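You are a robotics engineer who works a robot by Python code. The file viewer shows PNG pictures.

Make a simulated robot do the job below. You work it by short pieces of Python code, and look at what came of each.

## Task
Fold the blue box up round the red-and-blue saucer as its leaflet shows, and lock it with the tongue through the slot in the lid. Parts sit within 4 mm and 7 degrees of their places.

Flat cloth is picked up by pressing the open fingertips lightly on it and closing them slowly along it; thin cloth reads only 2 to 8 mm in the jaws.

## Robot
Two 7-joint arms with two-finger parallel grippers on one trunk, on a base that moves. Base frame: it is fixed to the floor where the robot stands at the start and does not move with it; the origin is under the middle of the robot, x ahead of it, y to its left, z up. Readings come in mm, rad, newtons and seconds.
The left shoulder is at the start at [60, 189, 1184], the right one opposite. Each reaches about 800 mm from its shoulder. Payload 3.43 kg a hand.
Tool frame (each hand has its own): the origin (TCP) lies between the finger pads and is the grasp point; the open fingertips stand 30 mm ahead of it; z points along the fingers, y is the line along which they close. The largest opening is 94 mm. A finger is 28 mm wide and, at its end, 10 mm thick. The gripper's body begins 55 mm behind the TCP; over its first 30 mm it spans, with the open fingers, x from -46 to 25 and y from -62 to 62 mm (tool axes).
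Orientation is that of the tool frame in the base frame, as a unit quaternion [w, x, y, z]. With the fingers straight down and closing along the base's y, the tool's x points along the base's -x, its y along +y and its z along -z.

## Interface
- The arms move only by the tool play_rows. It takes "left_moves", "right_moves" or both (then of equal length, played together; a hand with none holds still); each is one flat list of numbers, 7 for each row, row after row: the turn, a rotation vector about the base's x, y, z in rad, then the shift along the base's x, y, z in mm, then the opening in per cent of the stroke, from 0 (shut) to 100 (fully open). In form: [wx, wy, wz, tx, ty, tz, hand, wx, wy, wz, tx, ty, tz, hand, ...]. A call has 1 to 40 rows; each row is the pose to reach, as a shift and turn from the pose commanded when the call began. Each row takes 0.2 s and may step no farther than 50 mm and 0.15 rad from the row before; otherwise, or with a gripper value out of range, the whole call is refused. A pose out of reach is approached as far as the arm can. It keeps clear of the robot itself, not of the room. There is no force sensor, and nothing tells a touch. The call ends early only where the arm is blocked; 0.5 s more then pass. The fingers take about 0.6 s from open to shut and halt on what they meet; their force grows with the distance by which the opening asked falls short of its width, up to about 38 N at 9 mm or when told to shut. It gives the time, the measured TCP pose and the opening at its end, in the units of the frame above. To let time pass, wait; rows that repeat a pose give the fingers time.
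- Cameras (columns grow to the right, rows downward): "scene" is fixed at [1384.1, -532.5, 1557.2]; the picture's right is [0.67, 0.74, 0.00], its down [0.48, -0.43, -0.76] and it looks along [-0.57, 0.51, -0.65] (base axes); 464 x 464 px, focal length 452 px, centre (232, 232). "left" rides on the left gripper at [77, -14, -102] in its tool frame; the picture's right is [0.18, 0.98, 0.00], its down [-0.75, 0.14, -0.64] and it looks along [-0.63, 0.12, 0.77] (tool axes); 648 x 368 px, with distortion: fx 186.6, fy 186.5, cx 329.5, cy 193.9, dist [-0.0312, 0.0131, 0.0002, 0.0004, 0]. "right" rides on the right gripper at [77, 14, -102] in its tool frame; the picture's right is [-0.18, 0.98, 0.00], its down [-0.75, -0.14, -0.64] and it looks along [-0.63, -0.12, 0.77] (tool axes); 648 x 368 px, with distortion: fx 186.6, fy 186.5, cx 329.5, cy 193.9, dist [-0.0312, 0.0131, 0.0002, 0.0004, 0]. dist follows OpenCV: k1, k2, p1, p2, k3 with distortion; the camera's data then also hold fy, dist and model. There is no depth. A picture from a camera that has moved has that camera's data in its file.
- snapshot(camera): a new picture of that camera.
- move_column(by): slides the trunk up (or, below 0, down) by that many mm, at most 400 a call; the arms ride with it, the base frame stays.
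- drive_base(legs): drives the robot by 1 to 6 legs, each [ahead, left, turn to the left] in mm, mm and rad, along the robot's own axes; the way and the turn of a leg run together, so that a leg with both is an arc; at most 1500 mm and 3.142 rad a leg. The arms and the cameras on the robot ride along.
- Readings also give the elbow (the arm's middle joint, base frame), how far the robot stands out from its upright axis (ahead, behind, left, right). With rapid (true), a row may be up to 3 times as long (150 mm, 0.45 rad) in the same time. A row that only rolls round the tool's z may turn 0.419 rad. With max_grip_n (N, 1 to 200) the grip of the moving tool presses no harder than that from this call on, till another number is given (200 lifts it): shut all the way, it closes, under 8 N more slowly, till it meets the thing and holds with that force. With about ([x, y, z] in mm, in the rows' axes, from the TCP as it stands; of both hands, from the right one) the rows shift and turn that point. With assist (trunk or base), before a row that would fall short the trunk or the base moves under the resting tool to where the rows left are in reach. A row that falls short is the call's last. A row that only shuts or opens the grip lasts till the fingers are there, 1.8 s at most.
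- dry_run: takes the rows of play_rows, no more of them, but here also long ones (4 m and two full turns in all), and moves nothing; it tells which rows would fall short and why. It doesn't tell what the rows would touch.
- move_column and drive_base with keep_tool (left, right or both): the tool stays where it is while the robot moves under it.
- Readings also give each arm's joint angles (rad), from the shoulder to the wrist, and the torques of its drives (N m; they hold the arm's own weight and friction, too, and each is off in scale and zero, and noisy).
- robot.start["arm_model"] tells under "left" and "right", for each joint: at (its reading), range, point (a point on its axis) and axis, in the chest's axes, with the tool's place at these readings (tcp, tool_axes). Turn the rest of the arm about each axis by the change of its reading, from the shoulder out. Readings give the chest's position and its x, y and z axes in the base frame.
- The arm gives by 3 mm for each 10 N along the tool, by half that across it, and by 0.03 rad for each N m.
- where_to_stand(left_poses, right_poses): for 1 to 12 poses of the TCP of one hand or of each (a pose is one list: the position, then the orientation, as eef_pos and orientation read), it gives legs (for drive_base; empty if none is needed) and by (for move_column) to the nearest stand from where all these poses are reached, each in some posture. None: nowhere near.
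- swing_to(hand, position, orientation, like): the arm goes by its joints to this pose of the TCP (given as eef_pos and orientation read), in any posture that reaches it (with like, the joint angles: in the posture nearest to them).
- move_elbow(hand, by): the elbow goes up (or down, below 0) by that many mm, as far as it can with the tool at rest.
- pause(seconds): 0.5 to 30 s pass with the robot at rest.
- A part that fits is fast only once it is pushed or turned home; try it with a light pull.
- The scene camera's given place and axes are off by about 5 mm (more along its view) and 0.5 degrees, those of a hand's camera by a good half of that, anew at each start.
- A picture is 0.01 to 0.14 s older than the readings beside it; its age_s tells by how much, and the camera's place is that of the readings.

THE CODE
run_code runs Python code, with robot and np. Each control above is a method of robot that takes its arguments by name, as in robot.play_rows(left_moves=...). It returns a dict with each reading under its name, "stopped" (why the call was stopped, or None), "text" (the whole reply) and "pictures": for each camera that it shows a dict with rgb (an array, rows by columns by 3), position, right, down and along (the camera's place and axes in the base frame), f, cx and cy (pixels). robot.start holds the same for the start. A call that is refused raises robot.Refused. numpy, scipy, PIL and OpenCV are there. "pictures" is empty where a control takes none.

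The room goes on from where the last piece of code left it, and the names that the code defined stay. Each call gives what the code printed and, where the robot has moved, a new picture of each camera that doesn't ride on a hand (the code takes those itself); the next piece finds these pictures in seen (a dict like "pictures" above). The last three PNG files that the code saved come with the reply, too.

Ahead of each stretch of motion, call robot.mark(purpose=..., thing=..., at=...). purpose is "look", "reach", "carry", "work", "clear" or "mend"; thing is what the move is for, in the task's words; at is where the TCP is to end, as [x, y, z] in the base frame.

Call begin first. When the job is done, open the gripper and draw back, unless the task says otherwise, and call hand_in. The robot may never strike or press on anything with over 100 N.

Request:
begin()

```text
The code runs in /workdir/runs/start0.
time: 0.0
left_eef_pos: [461.8, 263.8, 1111.7]
left_orientation: [-0.001, 0.0, 1.0, 0.0]
left_gripper_width: 94.0
left_joint angles: [0.185, 0.339, 0.236, 1.621, 0.0, 0.946, -0.185]
left_joint torques: [0.59, -15.03, -6.48, -4.38, 0.01, 0.25, -0.01]
left_elbow: [223.9, 219.1, 1447.2]
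right_eef_pos: [321.3, -137.8, 1110.1]
right_orientation: [-0.001, 0.0, 1.0, 0.0]
right_gripper_width: 94.0
right_joint angles: [-0.188, -0.017, 0.185, 2.239, 0.0, 0.733, 0.188]
right_joint torques: [0.49, -5.5, -6.34, -3.73, 0.11, 0.1, 0.09]
right_elbow: [116.7, -177.7, 1494.1]
trunk travel left (down, up): [-756.0, 234.0]
robot x, y, heading: [-1.4, -1.7, 0.0]
stands out: [509.0, 230.0, 326.0, 265.0]
chest position: [1.4, 0.6, 1184.0]
chest axes: [[1.0, 0.0, -0.0012], [0.0, 1.0, -0.0003], [0.0012, 0.0003, 1.0]]
at 0 s; pictures: scene
```

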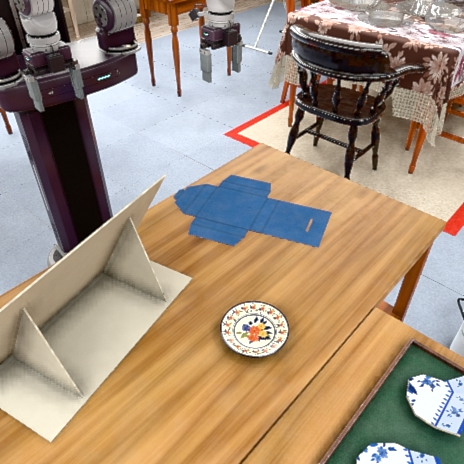

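```python
from PIL import Image
import cv2, json
print(robot.start.keys())
print(robot.start['arm_model'])
def sv(p,name,scale=1,crop=None):
    im=Image.fromarray(p['rgb'])
    if crop: im=im.crop(crop)
    if scale!=1: im=im.resize((int(im.width*scale),int(im.height*scale)),Image.LANCZOS)
    im.save(name)
P0={}
for c in ['scene','left','right']:
    r=robot.snapshot(camera=c)
    P0[c]=r['pictures'][c]
    print(c,{k:v for k,v in P0[c].items() if k!='rgb'})
    sv(P0[c],c+'.png',2)
```

```text
dict_keys(['stopped', 'text', 'time', 'left_eef_pos', 'left_orientation', 'left_gripper_width', 'left_joint angles', 'left_joint torques', 'left_elbow', 'right_eef_pos', 'right_orientation', 'right_gripper_width', 'right_joint angles', 'right_joint torques', 'right_elbow', 'trunk travel left (down, up)', 'robot x, y, heading', 'stands out', 'chest position', 'chest axes', 'pictures', 'arm_model'])
{'left': {'at': [0.18483, 0.33929, 0.23562, 1.62141, 0.0, 0.94527, -0.18483], 'range': [[-2.25147, 2.25147], [-0.31416, 2.70526], [-0.45379, 1.65806], [0.03491, 2.56563], [-2.86234, 2.86234], [-2.00713, 0.95993], [-3.00197, 3.00197]], 'point': [[58.6, 188.5, -99.5], [58.5, 188.4, 0.5], [110.3, 198.1, 150.3], [223.6, 219.3, 264.8], [312.6, 235.9, 242.4], [459.3, 263.3, 134.9], [459.4, 263.4, 64.9]], 'axis': [[-0.0012, -0.0003, 1.0], [-0.1838, 0.983, 0.0001], [-0.1838, 0.983, 0.0001], [-0.1838, 0.983, 0.0001], [-0.7976, -0.1492, 0.5844], [-0.1837, 0.983, 0.0001], [-0.0013, -0.0004, 1.0]], 'slides': [False, False, False, False, False, False, False], 'tcp': [459.5, 263.4, -70.1], 'tool_axes': [[-1.0, 0.0, -0.0013], [0.0, 1.0, 0.0004], [0.0013, 0.0004, -1.0]]}, 'right': {'at': [-0.18884, -0.0171, 0.18535, 2.23996, -0.00017, 0.73321, 0.18902], 'range': [[-2.25147, 2.25147], [-0.31416, 2.70526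], [-0.45379, 1.65806], [0.03491, 2.56563], [-2.86234, 2.86234], [-2.00713, 0.95993], [-3.00197, 3.00197]], 'point': [[58.6, -189.2, -99.6], [58.5, -189.2, 0.4], [55.7, -189.8, 159.1], [115.2, -178.4, 309.9], [197.4, -162.7, 269.0], [318.5, -139.5, 132.5], [318.6, -139.5, 62.5]], 'axis': [[0.0012, 0.0003, -1.0], [-0.1878, 0.9822, 0.0001], [-0.1878, 0.9822, 0.0001], [-0.1878, 0.9822, 0.0001], [0.6584, 0.1259, -0.7421], [-0.1879, 0.9822, 0.0], [0.0013, 0.0002, -1.0]], 'slides': [False, False, False, False, False, False, False], 'tcp': [318.8, -139.5, -72.5], 'tool_axes': [[-1.0, 0.0, -0.0013], [0.0, 1.0, 0.0002], [0.0013, 0.0002, -1.0]]}}
scene {'position': array([1384.1, -532.5, 1557.2]), 'right': array([0.6697, 0.7426, 0.    ]), 'down': array([ 0.4804, -0.4332, -0.7626]), 'along': array([-0.5663,  0.5107, -0.6469]), 'f': 452.4, 'cx': 232.0, 'cy': 232.0, 'age_s': 0.106}
left {'position': array([ 385.3,  249.6, 1214.3]), 'right': array([-1.835e-01,  9.830e-01,  5.000e-04]), 'down': array([0.7545, 0.1405, 0.641 ]), 'along': array([ 0.63  ,  0.118 , -0.7676]), 'f': 186.6, 'cx': 329.5, 'cy': 193.9, 'fy': 186.5, 'dist': array([-0.0312,  0.0131,  0.0002,  0.0004,  0.    ]), 'model': 'radial', 'age_s': 0.03}
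right {'position': array([ 244.3, -123.8, 1213.3]), 'right': array([ 0.1826,  0.9832, -0.0014]), 'down': array([ 0.7553, -0.1394,  0.6404]), 'along': array([ 0.6293, -0.1179, -0.7681]), 'f': 186.6, 'cx': 329.5, 'cy': 193.9, 'fy': 186.5, 'dist': array([-0.0312,  0.0131,  0.0002,  0.0004,  0.    ]), 'model': 'radial', 'age_s': 0.042}
at 0 s; pictures: scene.png, left.png, right.png
```

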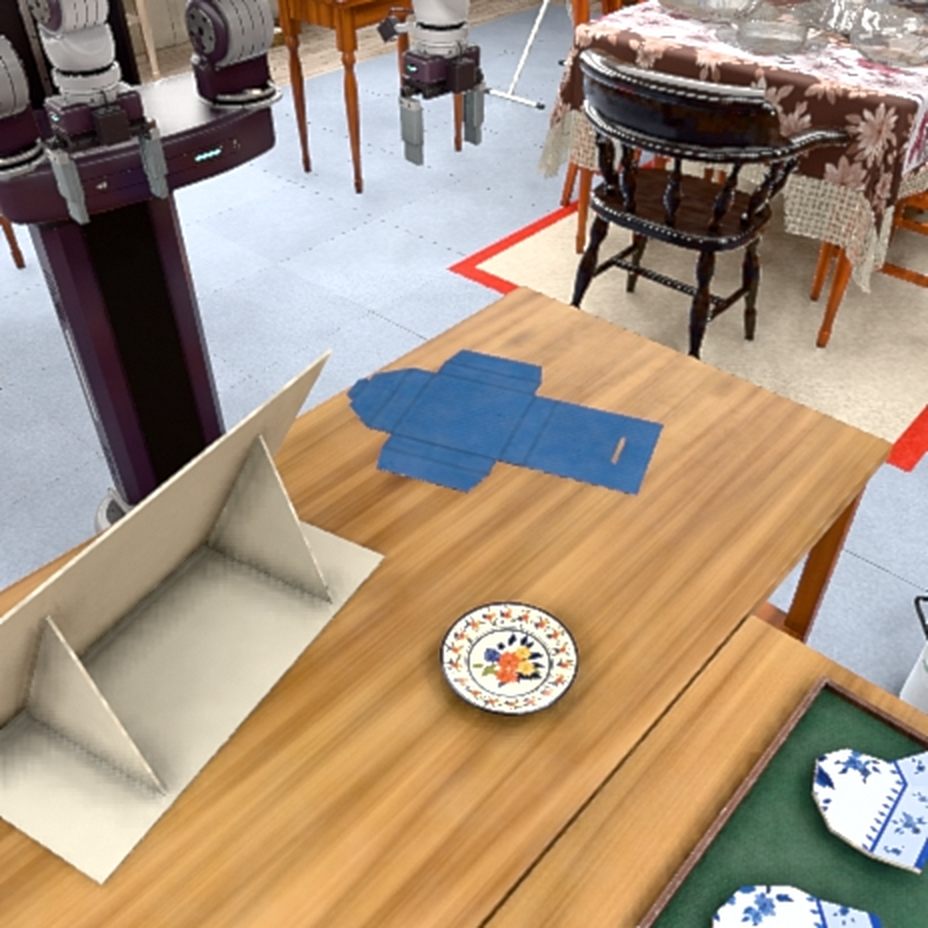

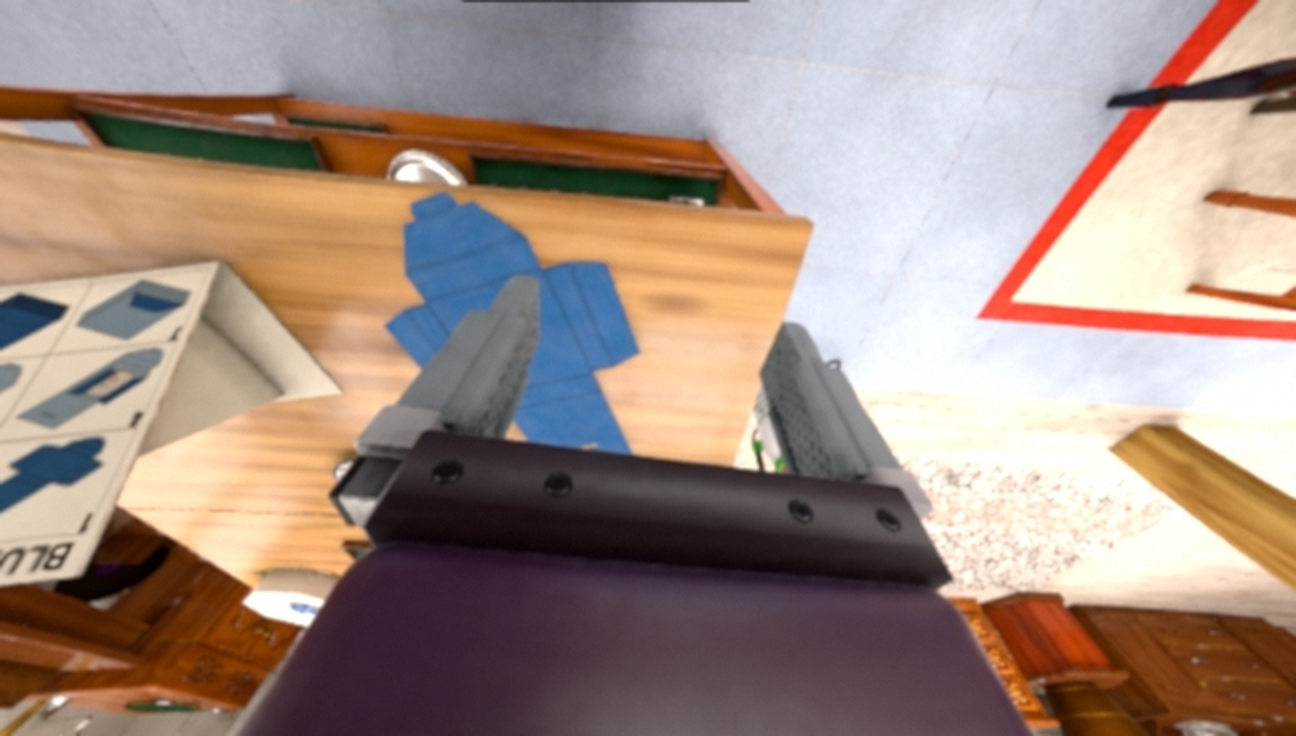

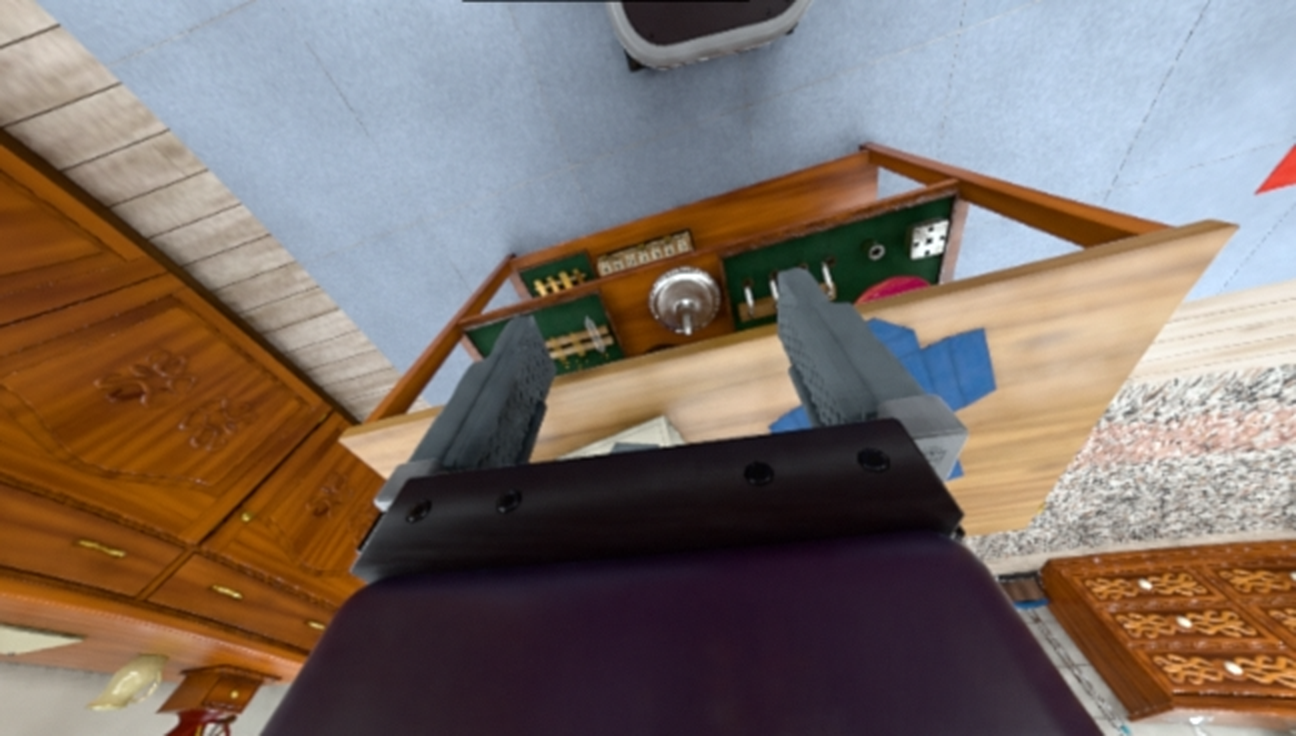

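```python
from scipy.spatial.transform import Rotation as Rot
def ray(p,u,v):
    fx=p['f']; fy=p.get('fy',fx)
    if 'dist' in p:
        K=np.array([[fx,0,p['cx']],[0,fy,p['cy']],[0,0,1]])
        xy=cv2.undistortPointsIter(np.array([[[u,v]]],float),K,np.array(p['dist']),None,None,(cv2.TERM_CRITERIA_COUNT|cv2.TERM_CRITERIA_EPS,50,1e-9))[0,0]
    else: xy=((u-p['cx'])/fx,(v-p['cy'])/fy)
    d=p['right']*xy[0]+p['down']*xy[1]+p['along']
    return np.array(p['position'],float),d/np.linalg.norm(d)
def onz(p,u,v,z):
    o,d=ray(p,u,v); return o+d*(z-o[2])/d[2]
def proj(p,X):
    X=np.atleast_2d(np.array(X,float))-p['position']
    x=X@p['right'];y=X@p['down'];z=X@p['along']
    x=x/z;y=y/z
    if 'dist' in p:
        k1,k2,p1,p2,k3=p['dist']; r2=x*x+y*y; f=1+k1*r2+k2*r2*r2+k3*r2**3
        x,y=x*f+2*p1*x*y+p2*(r2+2*x*x), y*f+p1*(r2+2*y*y)+2*p2*x*y
    return np.stack([p['cx']+p['f']*x,p['cy']+p.get('fy',p['f'])*y],-1)
def tri(*obs):
    A=np.zeros((3,3));b=np.zeros(3);R=[]
    for p,u,v in obs:
        o,d=ray(p,u,v);M=np.eye(3)-np.outer(d,d);A+=M;b+=M@o;R.append((o,M))
    X=np.linalg.solve(A,b)
    return X,[round(float(np.linalg.norm(M@(X-o))),1) for o,M in R]
np.set_printoptions(precision=3,suppress=True)
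S,L,R_=P0['scene'],P0['left'],P0['right']
print('table corner',tri((S,260,143),(L,405,110),(R_,619,112.5)))
print('flap corners',tri((S,231.5,175),(L,304,131.5),(R_,492,164)))
print('flap corners',tri((S,270.5,183),(L,319,176),(R_,498,194.5)))
print('leaflet base',tri((S,192,278),(L,170,197)))
sv(S,'a.png',6,(160,160,350,260))
sv(L,'b.png',5,(170,80,340,240))
im=Image.fromarray(L['rgb']).crop((0,120,180,300)).rotate(180).resize((1080,1080),Image.LANCZOS); im.save('c.png')
```

```text
table corner (array([463.777, 420.727, 819.762]), [0.7, 1.4, 1.8])
flap corners (array([544.888, 223.624, 820.708]), [1.1, 1.2, 0.9])
flap corners (array([652.795, 274.594, 822.697]), [1.1, 1.9, 1.7])
leaflet base (array([ 799.501, -127.723,  824.041]), [1.4, 1.4])
at 0 s; pictures: a.png, b.png, c.png
```

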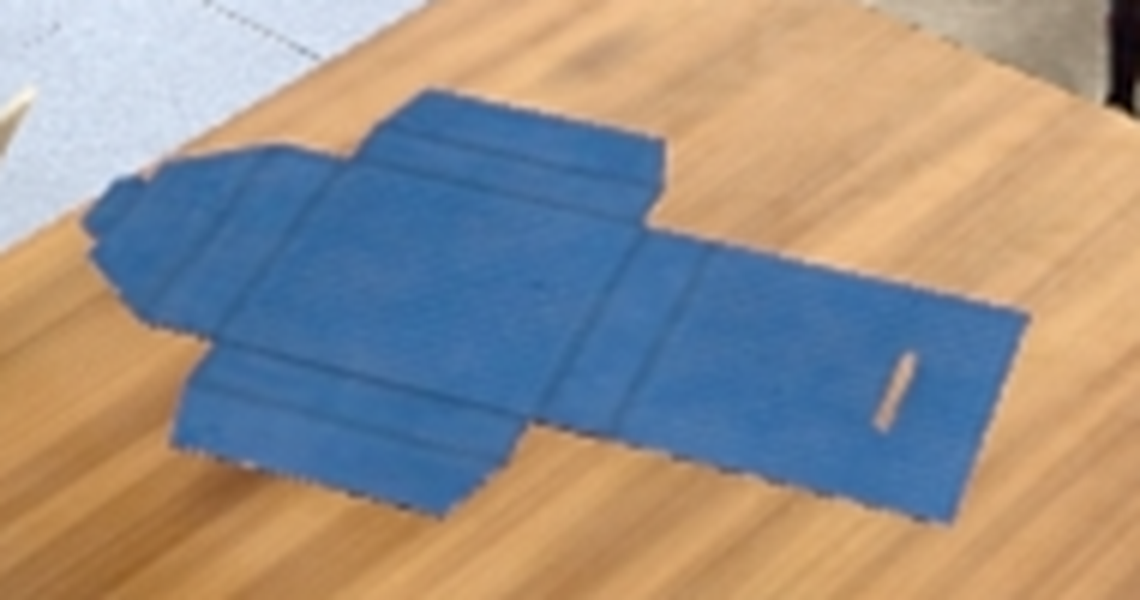

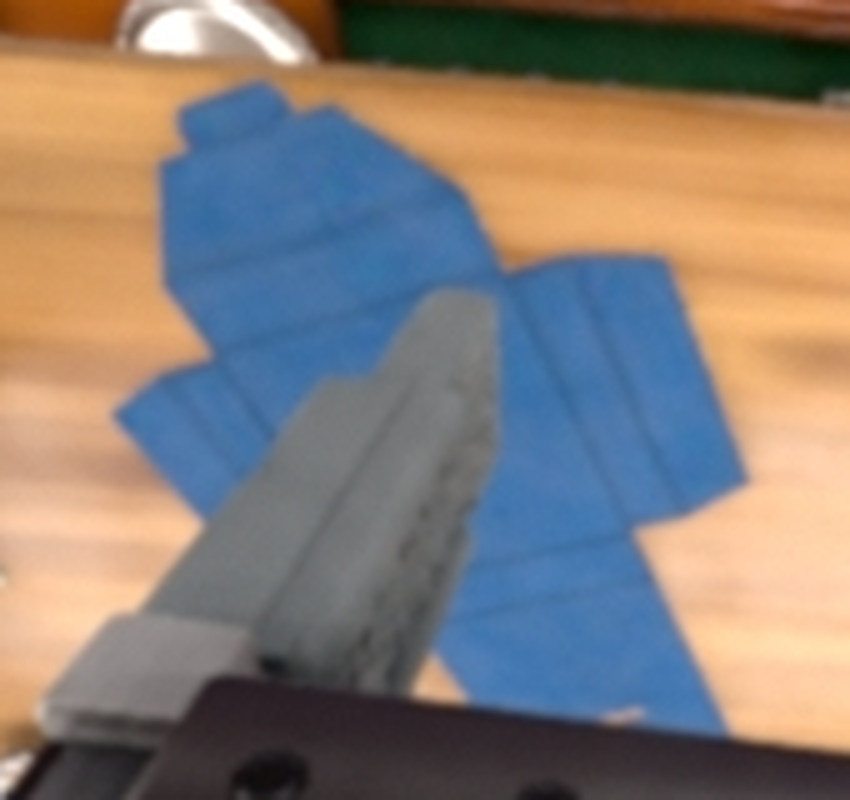

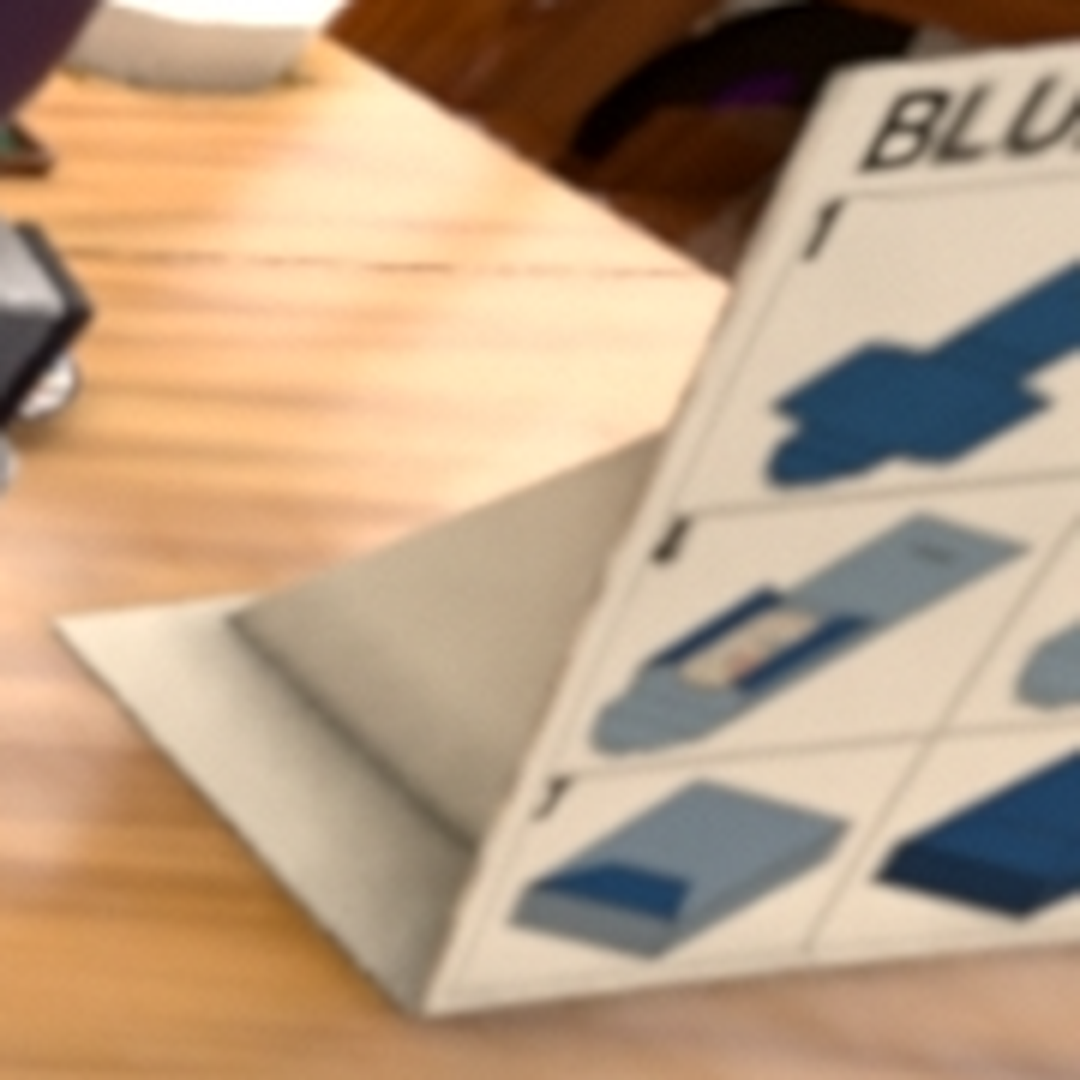

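```python
def ortho(p,z,x0,x1,y0,y1,s=2,grid=50):
    # image up = +x, left = +y
    H=int((x1-x0)*s);W=int((y1-y0)*s)
    xs=x1-(np.arange(H)+.5)/s; ys=y1-(np.arange(W)+.5)/s
    X,Y=np.meshgrid(xs,ys,indexing='ij')
    pts=np.stack([X,Y,np.full_like(X,z)],-1).reshape(-1,3)
    uv=proj(p,pts).reshape(H,W,2).astype(np.float32)
    uv[((pts-p['position'])@p['along']).reshape(H,W)<1]=-10
    im=cv2.remap(p['rgb'],uv[...,0],uv[...,1],cv2.INTER_CUBIC)
    if grid:
        for x in np.arange(np.ceil(x0/grid)*grid,x1,grid):
            r=int((x1-x)*s); im[r,::4]=(255,255,255); cv2.putText(im,str(int(x)),(2,r-2),0,.45,(0,0,0),1)
        for y in np.arange(np.ceil(y0/grid)*grid,y1,grid):
            c=int((y1-y)*s); im[::4,min(c,W-1)]=(255,255,255); cv2.putText(im,str(int(y)),(c+2,12),0,.45,(0,0,0),1)
    return im
Image.fromarray(ortho(S,821,400,1200,-600,500,1.1,100)).save('a.png')
Image.fromarray(ortho(S,821,440,880,-30,330,2.5)).save('b.png')
Image.fromarray(ortho(L,821,440,880,-30,330,2.5)).save('c.png')
print(tri((S,164.5,175.5),(L,40,289.5)), onz(L,109,131.5,821), onz(S,51,441,823))
```

```text
Traceback (most recent call last):
  File "code3", line 17, in <module>
    Image.fromarray(ortho(S,821,400,1200,-600,500,1.1,100)).save('a.png')
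                    ~~~~~^^^^^^^^^^^^^^^^^^^^^^^^^^^^^^^^^
  File "code3", line 13, in ortho
    r=int((x1-x)*s); im[r,::4]=(255,255,255); cv2.putText(im,str(int(x)),(2,r-2),0,.45,(0,0,0),1)
                     ~~^^^^^^^
IndexError: index 880 is out of bounds for axis 0 with size 880
at 0 s; pictures: none, as the robot has not moved
```

```python
def ortho(p,z,x0,x1,y0,y1,s=2,grid=50):
    H=int((x1-x0)*s);W=int((y1-y0)*s)
    xs=x1-(np.arange(H)+.5)/s; ys=y1-(np.arange(W)+.5)/s
    X,Y=np.meshgrid(xs,ys,indexing='ij')
    pts=np.stack([X,Y,np.full_like(X,z)],-1).reshape(-1,3)
    uv=proj(p,pts).reshape(H,W,2).astype(np.float32)
    uv[((pts-p['position'])@p['along']).reshape(H,W)<1]=-10
    im=cv2.remap(p['rgb'],uv[...,0],uv[...,1],cv2.INTER_CUBIC)
    if grid:
        for x in np.arange(np.ceil(x0/grid)*grid,x1,grid):
            r=min(H-1,int((x1-x)*s)); im[r,::4]=(255,255,255); cv2.putText(im,str(int(x)),(2,r-2),0,.45,(0,0,0),1)
        for y in np.arange(np.ceil(y0/grid)*grid,y1,grid):
            c=int((y1-y)*s); im[::4,min(c,W-1)]=(255,255,255); cv2.putText(im,str(int(y)),(c+2,12),0,.45,(0,0,0),1)
    return im
Image.fromarray(ortho(S,821,400,1200,-600,500,1.1,100)).save('a.png')
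Image.fromarray(ortho(S,821,440,880,-30,330,2.5)).save('b.png')
Image.fromarray(ortho(L,821,440,880,-30,330,2.5)).save('c.png')
print(tri((S,164.5,175.5),(L,40,289.5)), onz(L,109,131.5,821), onz(S,51,441,823))
```

```text
(array([ 764.915, -142.313, 1084.778]), [2.8, 2.8]) [ 621.902 -194.098  821.   ] [ 934.19  -522.607  823.   ]
at 0 s; pictures: a.png, b.png, c.png
```

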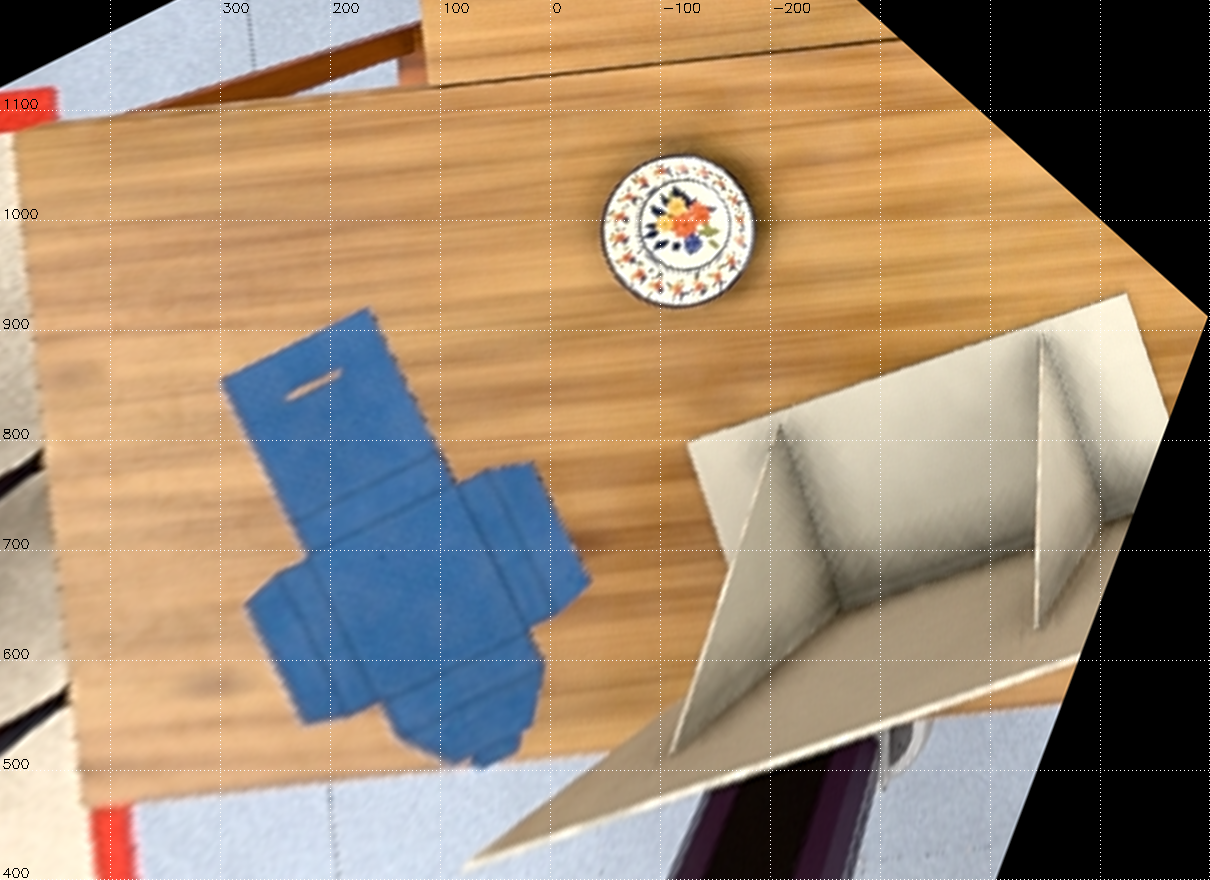

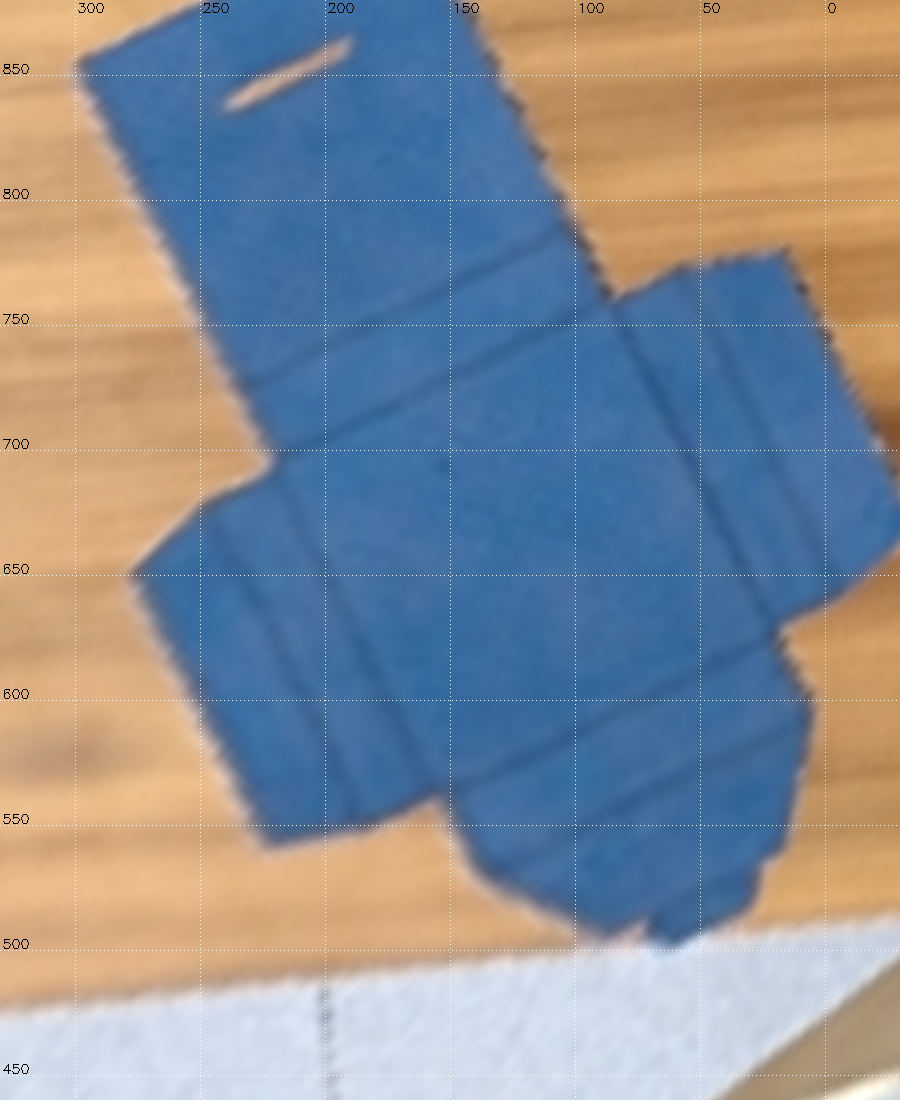

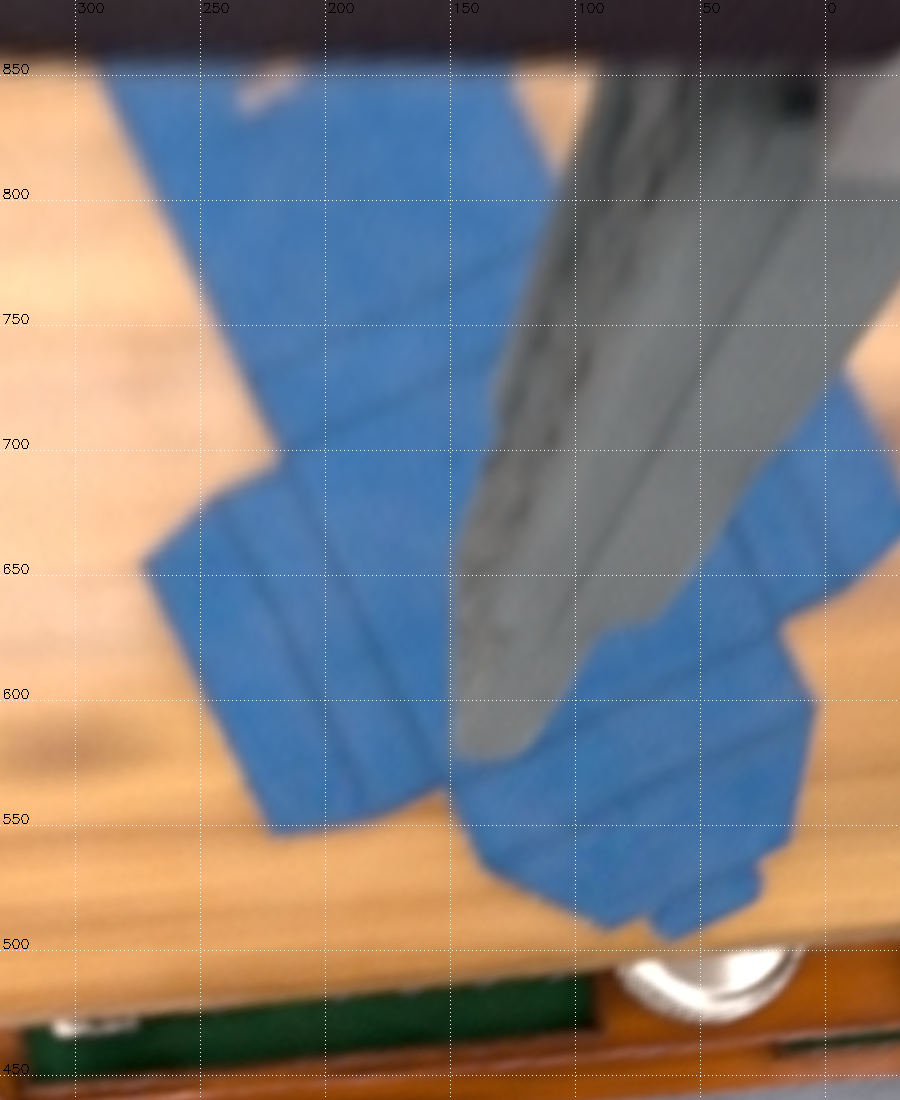

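```python
from scipy.spatial.transform import Slerp
def q2R(q): return Rot.from_quat([q[1],q[2],q[3],q[0]])
def R2q(R): x,y,z,w=R.as_quat(); return [float(w),float(x),float(y),float(z)]
RD=Rot.from_matrix(np.diag([-1.,1,-1]))
def rx(a): return Rot.from_euler('x',a,degrees=True)
def ry(a): return Rot.from_euler('y',a,degrees=True)
def rz(a): return Rot.from_euler('z',a,degrees=True)
CMD={}
LAST=[robot.start]
def sync(r,hands=('left','right')):
    for h in hands:
        g=CMD[h][2] if h in CMD else 94.
        CMD[h]=(np.array(r[h+'_eef_pos'],float),q2R(r[h+'_orientation']),g)
sync(robot.start)
for h in CMD: CMD[h]=(CMD[h][0],RD,94.)
def interp(start,wps,v=40,w=0.13):
    # wps: (pos,R,opening mm[,mm per row[,rad per row]]); None keeps the value
    out=[];p0,R0,g0=start
    for wp in wps:
        p1=p0 if wp[0] is None else np.array(wp[0],float); R1=R0 if wp[1] is None else wp[1]; g1=g0 if wp[2] is None else wp[2]
        vv=wp[3] if len(wp)>3 else v; ww=wp[4] if len(wp)>4 else w
        rv=(R1*R0.inv()).as_rotvec()
        n=max(1,int(np.ceil(max(np.linalg.norm(p1-p0)/vv,np.linalg.norm(rv)/ww)-1e-9)))
        for i in range(1,n+1):
            t=i/n; out.append((p0+(p1-p0)*t,Rot.from_rotvec(rv*t)*R0,g0+(g1-g0)*t))
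        p0,R0,g0=p1,R1,g1
    return out
def rows_of(start,poses):
    rows=[]
    for p,R,g in poses:
        rows+=list((R*start[1].inv()).as_rotvec())+list(p-start[0])+[float(np.clip(g/94*100,0,100))]
    return [float(x) for x in rows]
def show(r,hands=('left','right')):
    for h in hands:
        p=np.array(r[h+'_eef_pos']);R=q2R(r[h+'_orientation'])
        print(h,'pos',p,'err',(p-CMD[h][0]).round(1),'rot err',np.degrees((R*CMD[h][1].inv()).as_rotvec()).round(1),'w',r[h+'_gripper_width'],'q',np.array(r[h+'_joint angles']).round(2))
    print('t',r['time'],'stopped',r['stopped'])
def play(left=None,right=None,dry=False,quiet=False,**kw):
    seq={h:s for h,s in (('left',left),('right',right)) if s}
    n=max(len(s) for s in seq.values())
    for h in seq: seq[h]=list(seq[h])+[seq[h][-1]]*(n-len(seq[h]))
    if dry:
        step=max(1,int(np.ceil(n/39)))
        idx=sorted(set(list(range(step-1,n,step))+[n-1]))
        r=robot.dry_run(**{h+'_moves':rows_of(CMD[h],[seq[h][i] for i in idx]) for h in seq}); print(r['text'][:1500]); return r
    for i in range(0,n,40):
        r=robot.play_rows(**{h+'_moves':rows_of(CMD[h],seq[h][i:i+40]) for h in seq},**kw)
        for h in seq: CMD[h]=seq[h][i:i+40][-1]
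        LAST[0]=r
        if r['stopped']:
            print('STOPPED',r['text']); break
    if not quiet: show(r,list(seq))
    return r
def go(left=None,right=None,v=40,w=0.13,**kw):
    return play(interp(CMD['left'],left,v,w) if left else None,interp(CMD['right'],right,v,w) if right else None,**kw)
def snap(c):
    return robot.snapshot(camera=c)['pictures'][c]
Rl=rz(12)*ry(-44)*RD
pl=np.array([440,-380,1130])-Rl.apply([77,14,-102])
print(pl)
go(right=[(pl,Rl,94)],dry=True)
```

```text
[ 566.396 -367.446 1110.116]
every row is in reach
at 0 s; pictures: scene
```

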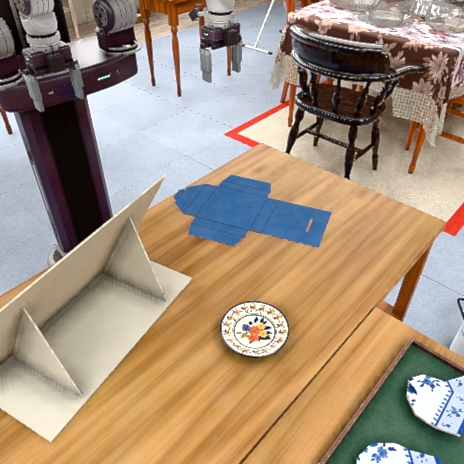

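```python
robot.mark(purpose='look',thing='leaflet',at=[float(x) for x in pl])
r=go(right=[(pl,Rl,94)])
LF=snap('right')
Image.fromarray(LF['rgb']).rotate(180).resize((1296,736),Image.LANCZOS).save('a.png')
def plane_view(p,O,ex,ey,W,H,s=3):
    us=(np.arange(int(W*s))+.5)/s; vs=(np.arange(int(H*s))+.5)/s
    U,V=np.meshgrid(us,vs)
    pts=O+U[...,None]*ex+V[...,None]*ey
    uv=proj(p,pts.reshape(-1,3)).reshape(U.shape+(2,)).astype(np.float32)
    return cv2.remap(p['rgb'],uv[...,0],uv[...,1],cv2.INTER_CUBIC)
ex=np.array([135,-395,0.]);ex/=np.linalg.norm(ex)
ey=np.array([622,-194,821.])-np.array([765,-142,1085.]);ey/=np.linalg.norm(ey)
Image.fromarray(plane_view(LF,np.array([765,-142,1085.])-15*ex-15*ey,ex,ey,450,335)).save('b.png')
```

```text
right pos [ 569.1 -366.3 1110.1] err [ 2.7  1.1 -0. ] rot err [ 0.1  0.3 -0.1] w 94.0 q [ 0.51  0.35  0.49  1.45  1.17  0.52 -1.68]
t 3.0 stopped None
at 3 s; pictures: scene, a.png, b.png
```

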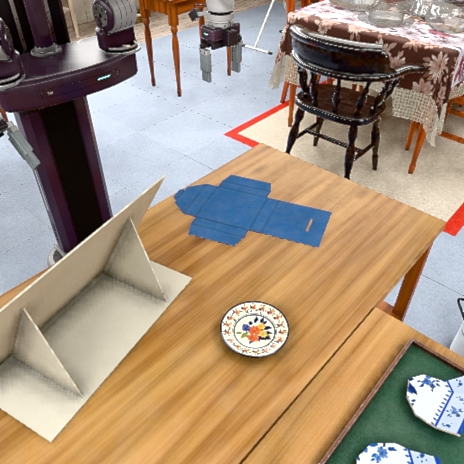

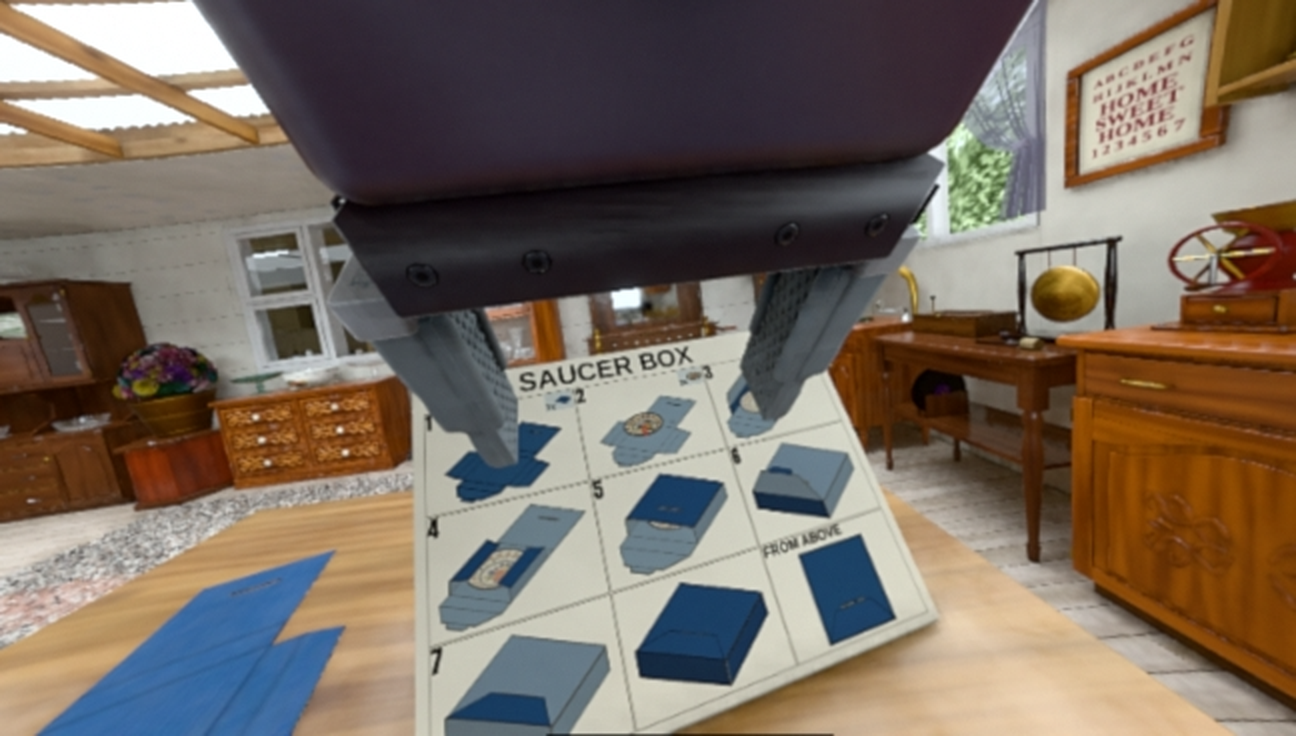

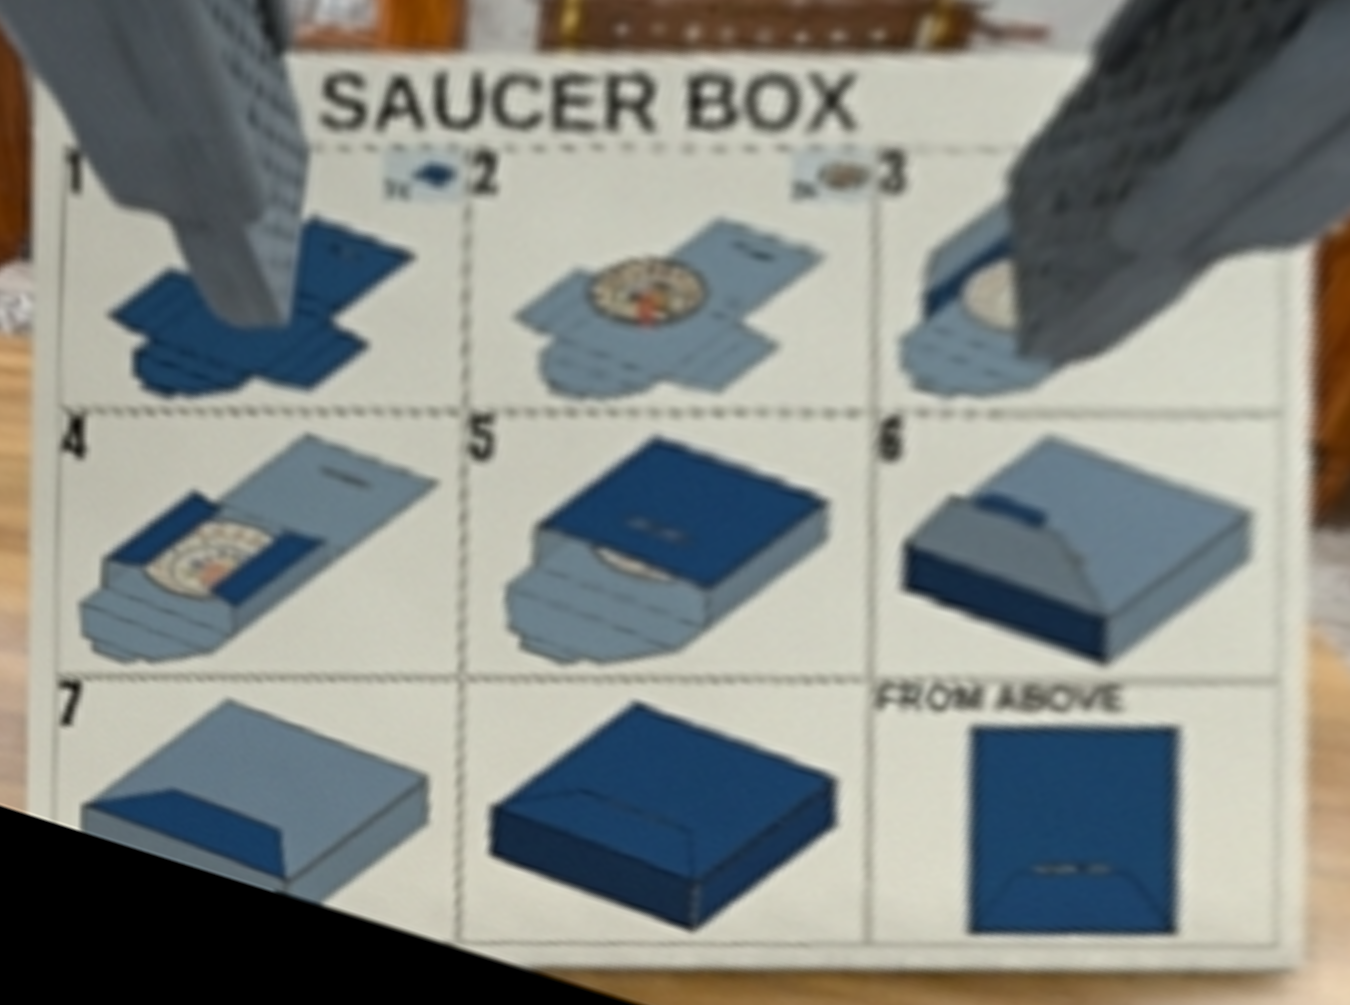

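```python
Image.fromarray(LF['rgb']).rotate(180).crop((0,250,200,368)).resize((1200,708),Image.LANCZOS).save('a.png')
Image.fromarray(ortho(LF,821,640,940,-50,330,3)).save('b.png')
sv(S,'c.png',9,(205,285,305,375))
# base front
for uv in [(352,34),(325,30),(400,12),(316,34)]:
    print(uv,onz(R_,*uv,0),onz(R_,*uv,200),onz(R_,*uv,300))
print('leg foot',onz(R_,433,73,0),onz(R_,256,129,0),onz(L,355,70,0))
print(tri((R_,433,73),(L,355,70)),tri((R_,478,92),(L,361,85)))
```

```text
(352, 34) [237.926 -10.495   0.   ] [238.976 -29.172 200.   ] [239.502 -38.511 300.   ]
(325, 30) [ 198.523 -139.815    0.   ] [ 206.069 -137.175  200.   ] [ 209.842 -135.855  300.   ]
(400, 12) [199.994 220.472   0.   ] [207.298 163.722 200.   ] [210.949 135.347 300.   ]
(316, 34) [ 205.127 -186.897    0.   ] [ 211.584 -176.496  200.   ] [ 214.813 -171.296  300.   ]
leg foot [483.25 413.94   0.  ] [ 600.99  -685.732   -0.   ] [483.848 410.976   0.   ]
(array([482.465, 410.215,   7.8  ]), [0.8, 0.8]) (array([485.717, 384.114, 456.174]), [1.3, 1.3])
at 3 s; pictures: a.png, b.png, c.png
```

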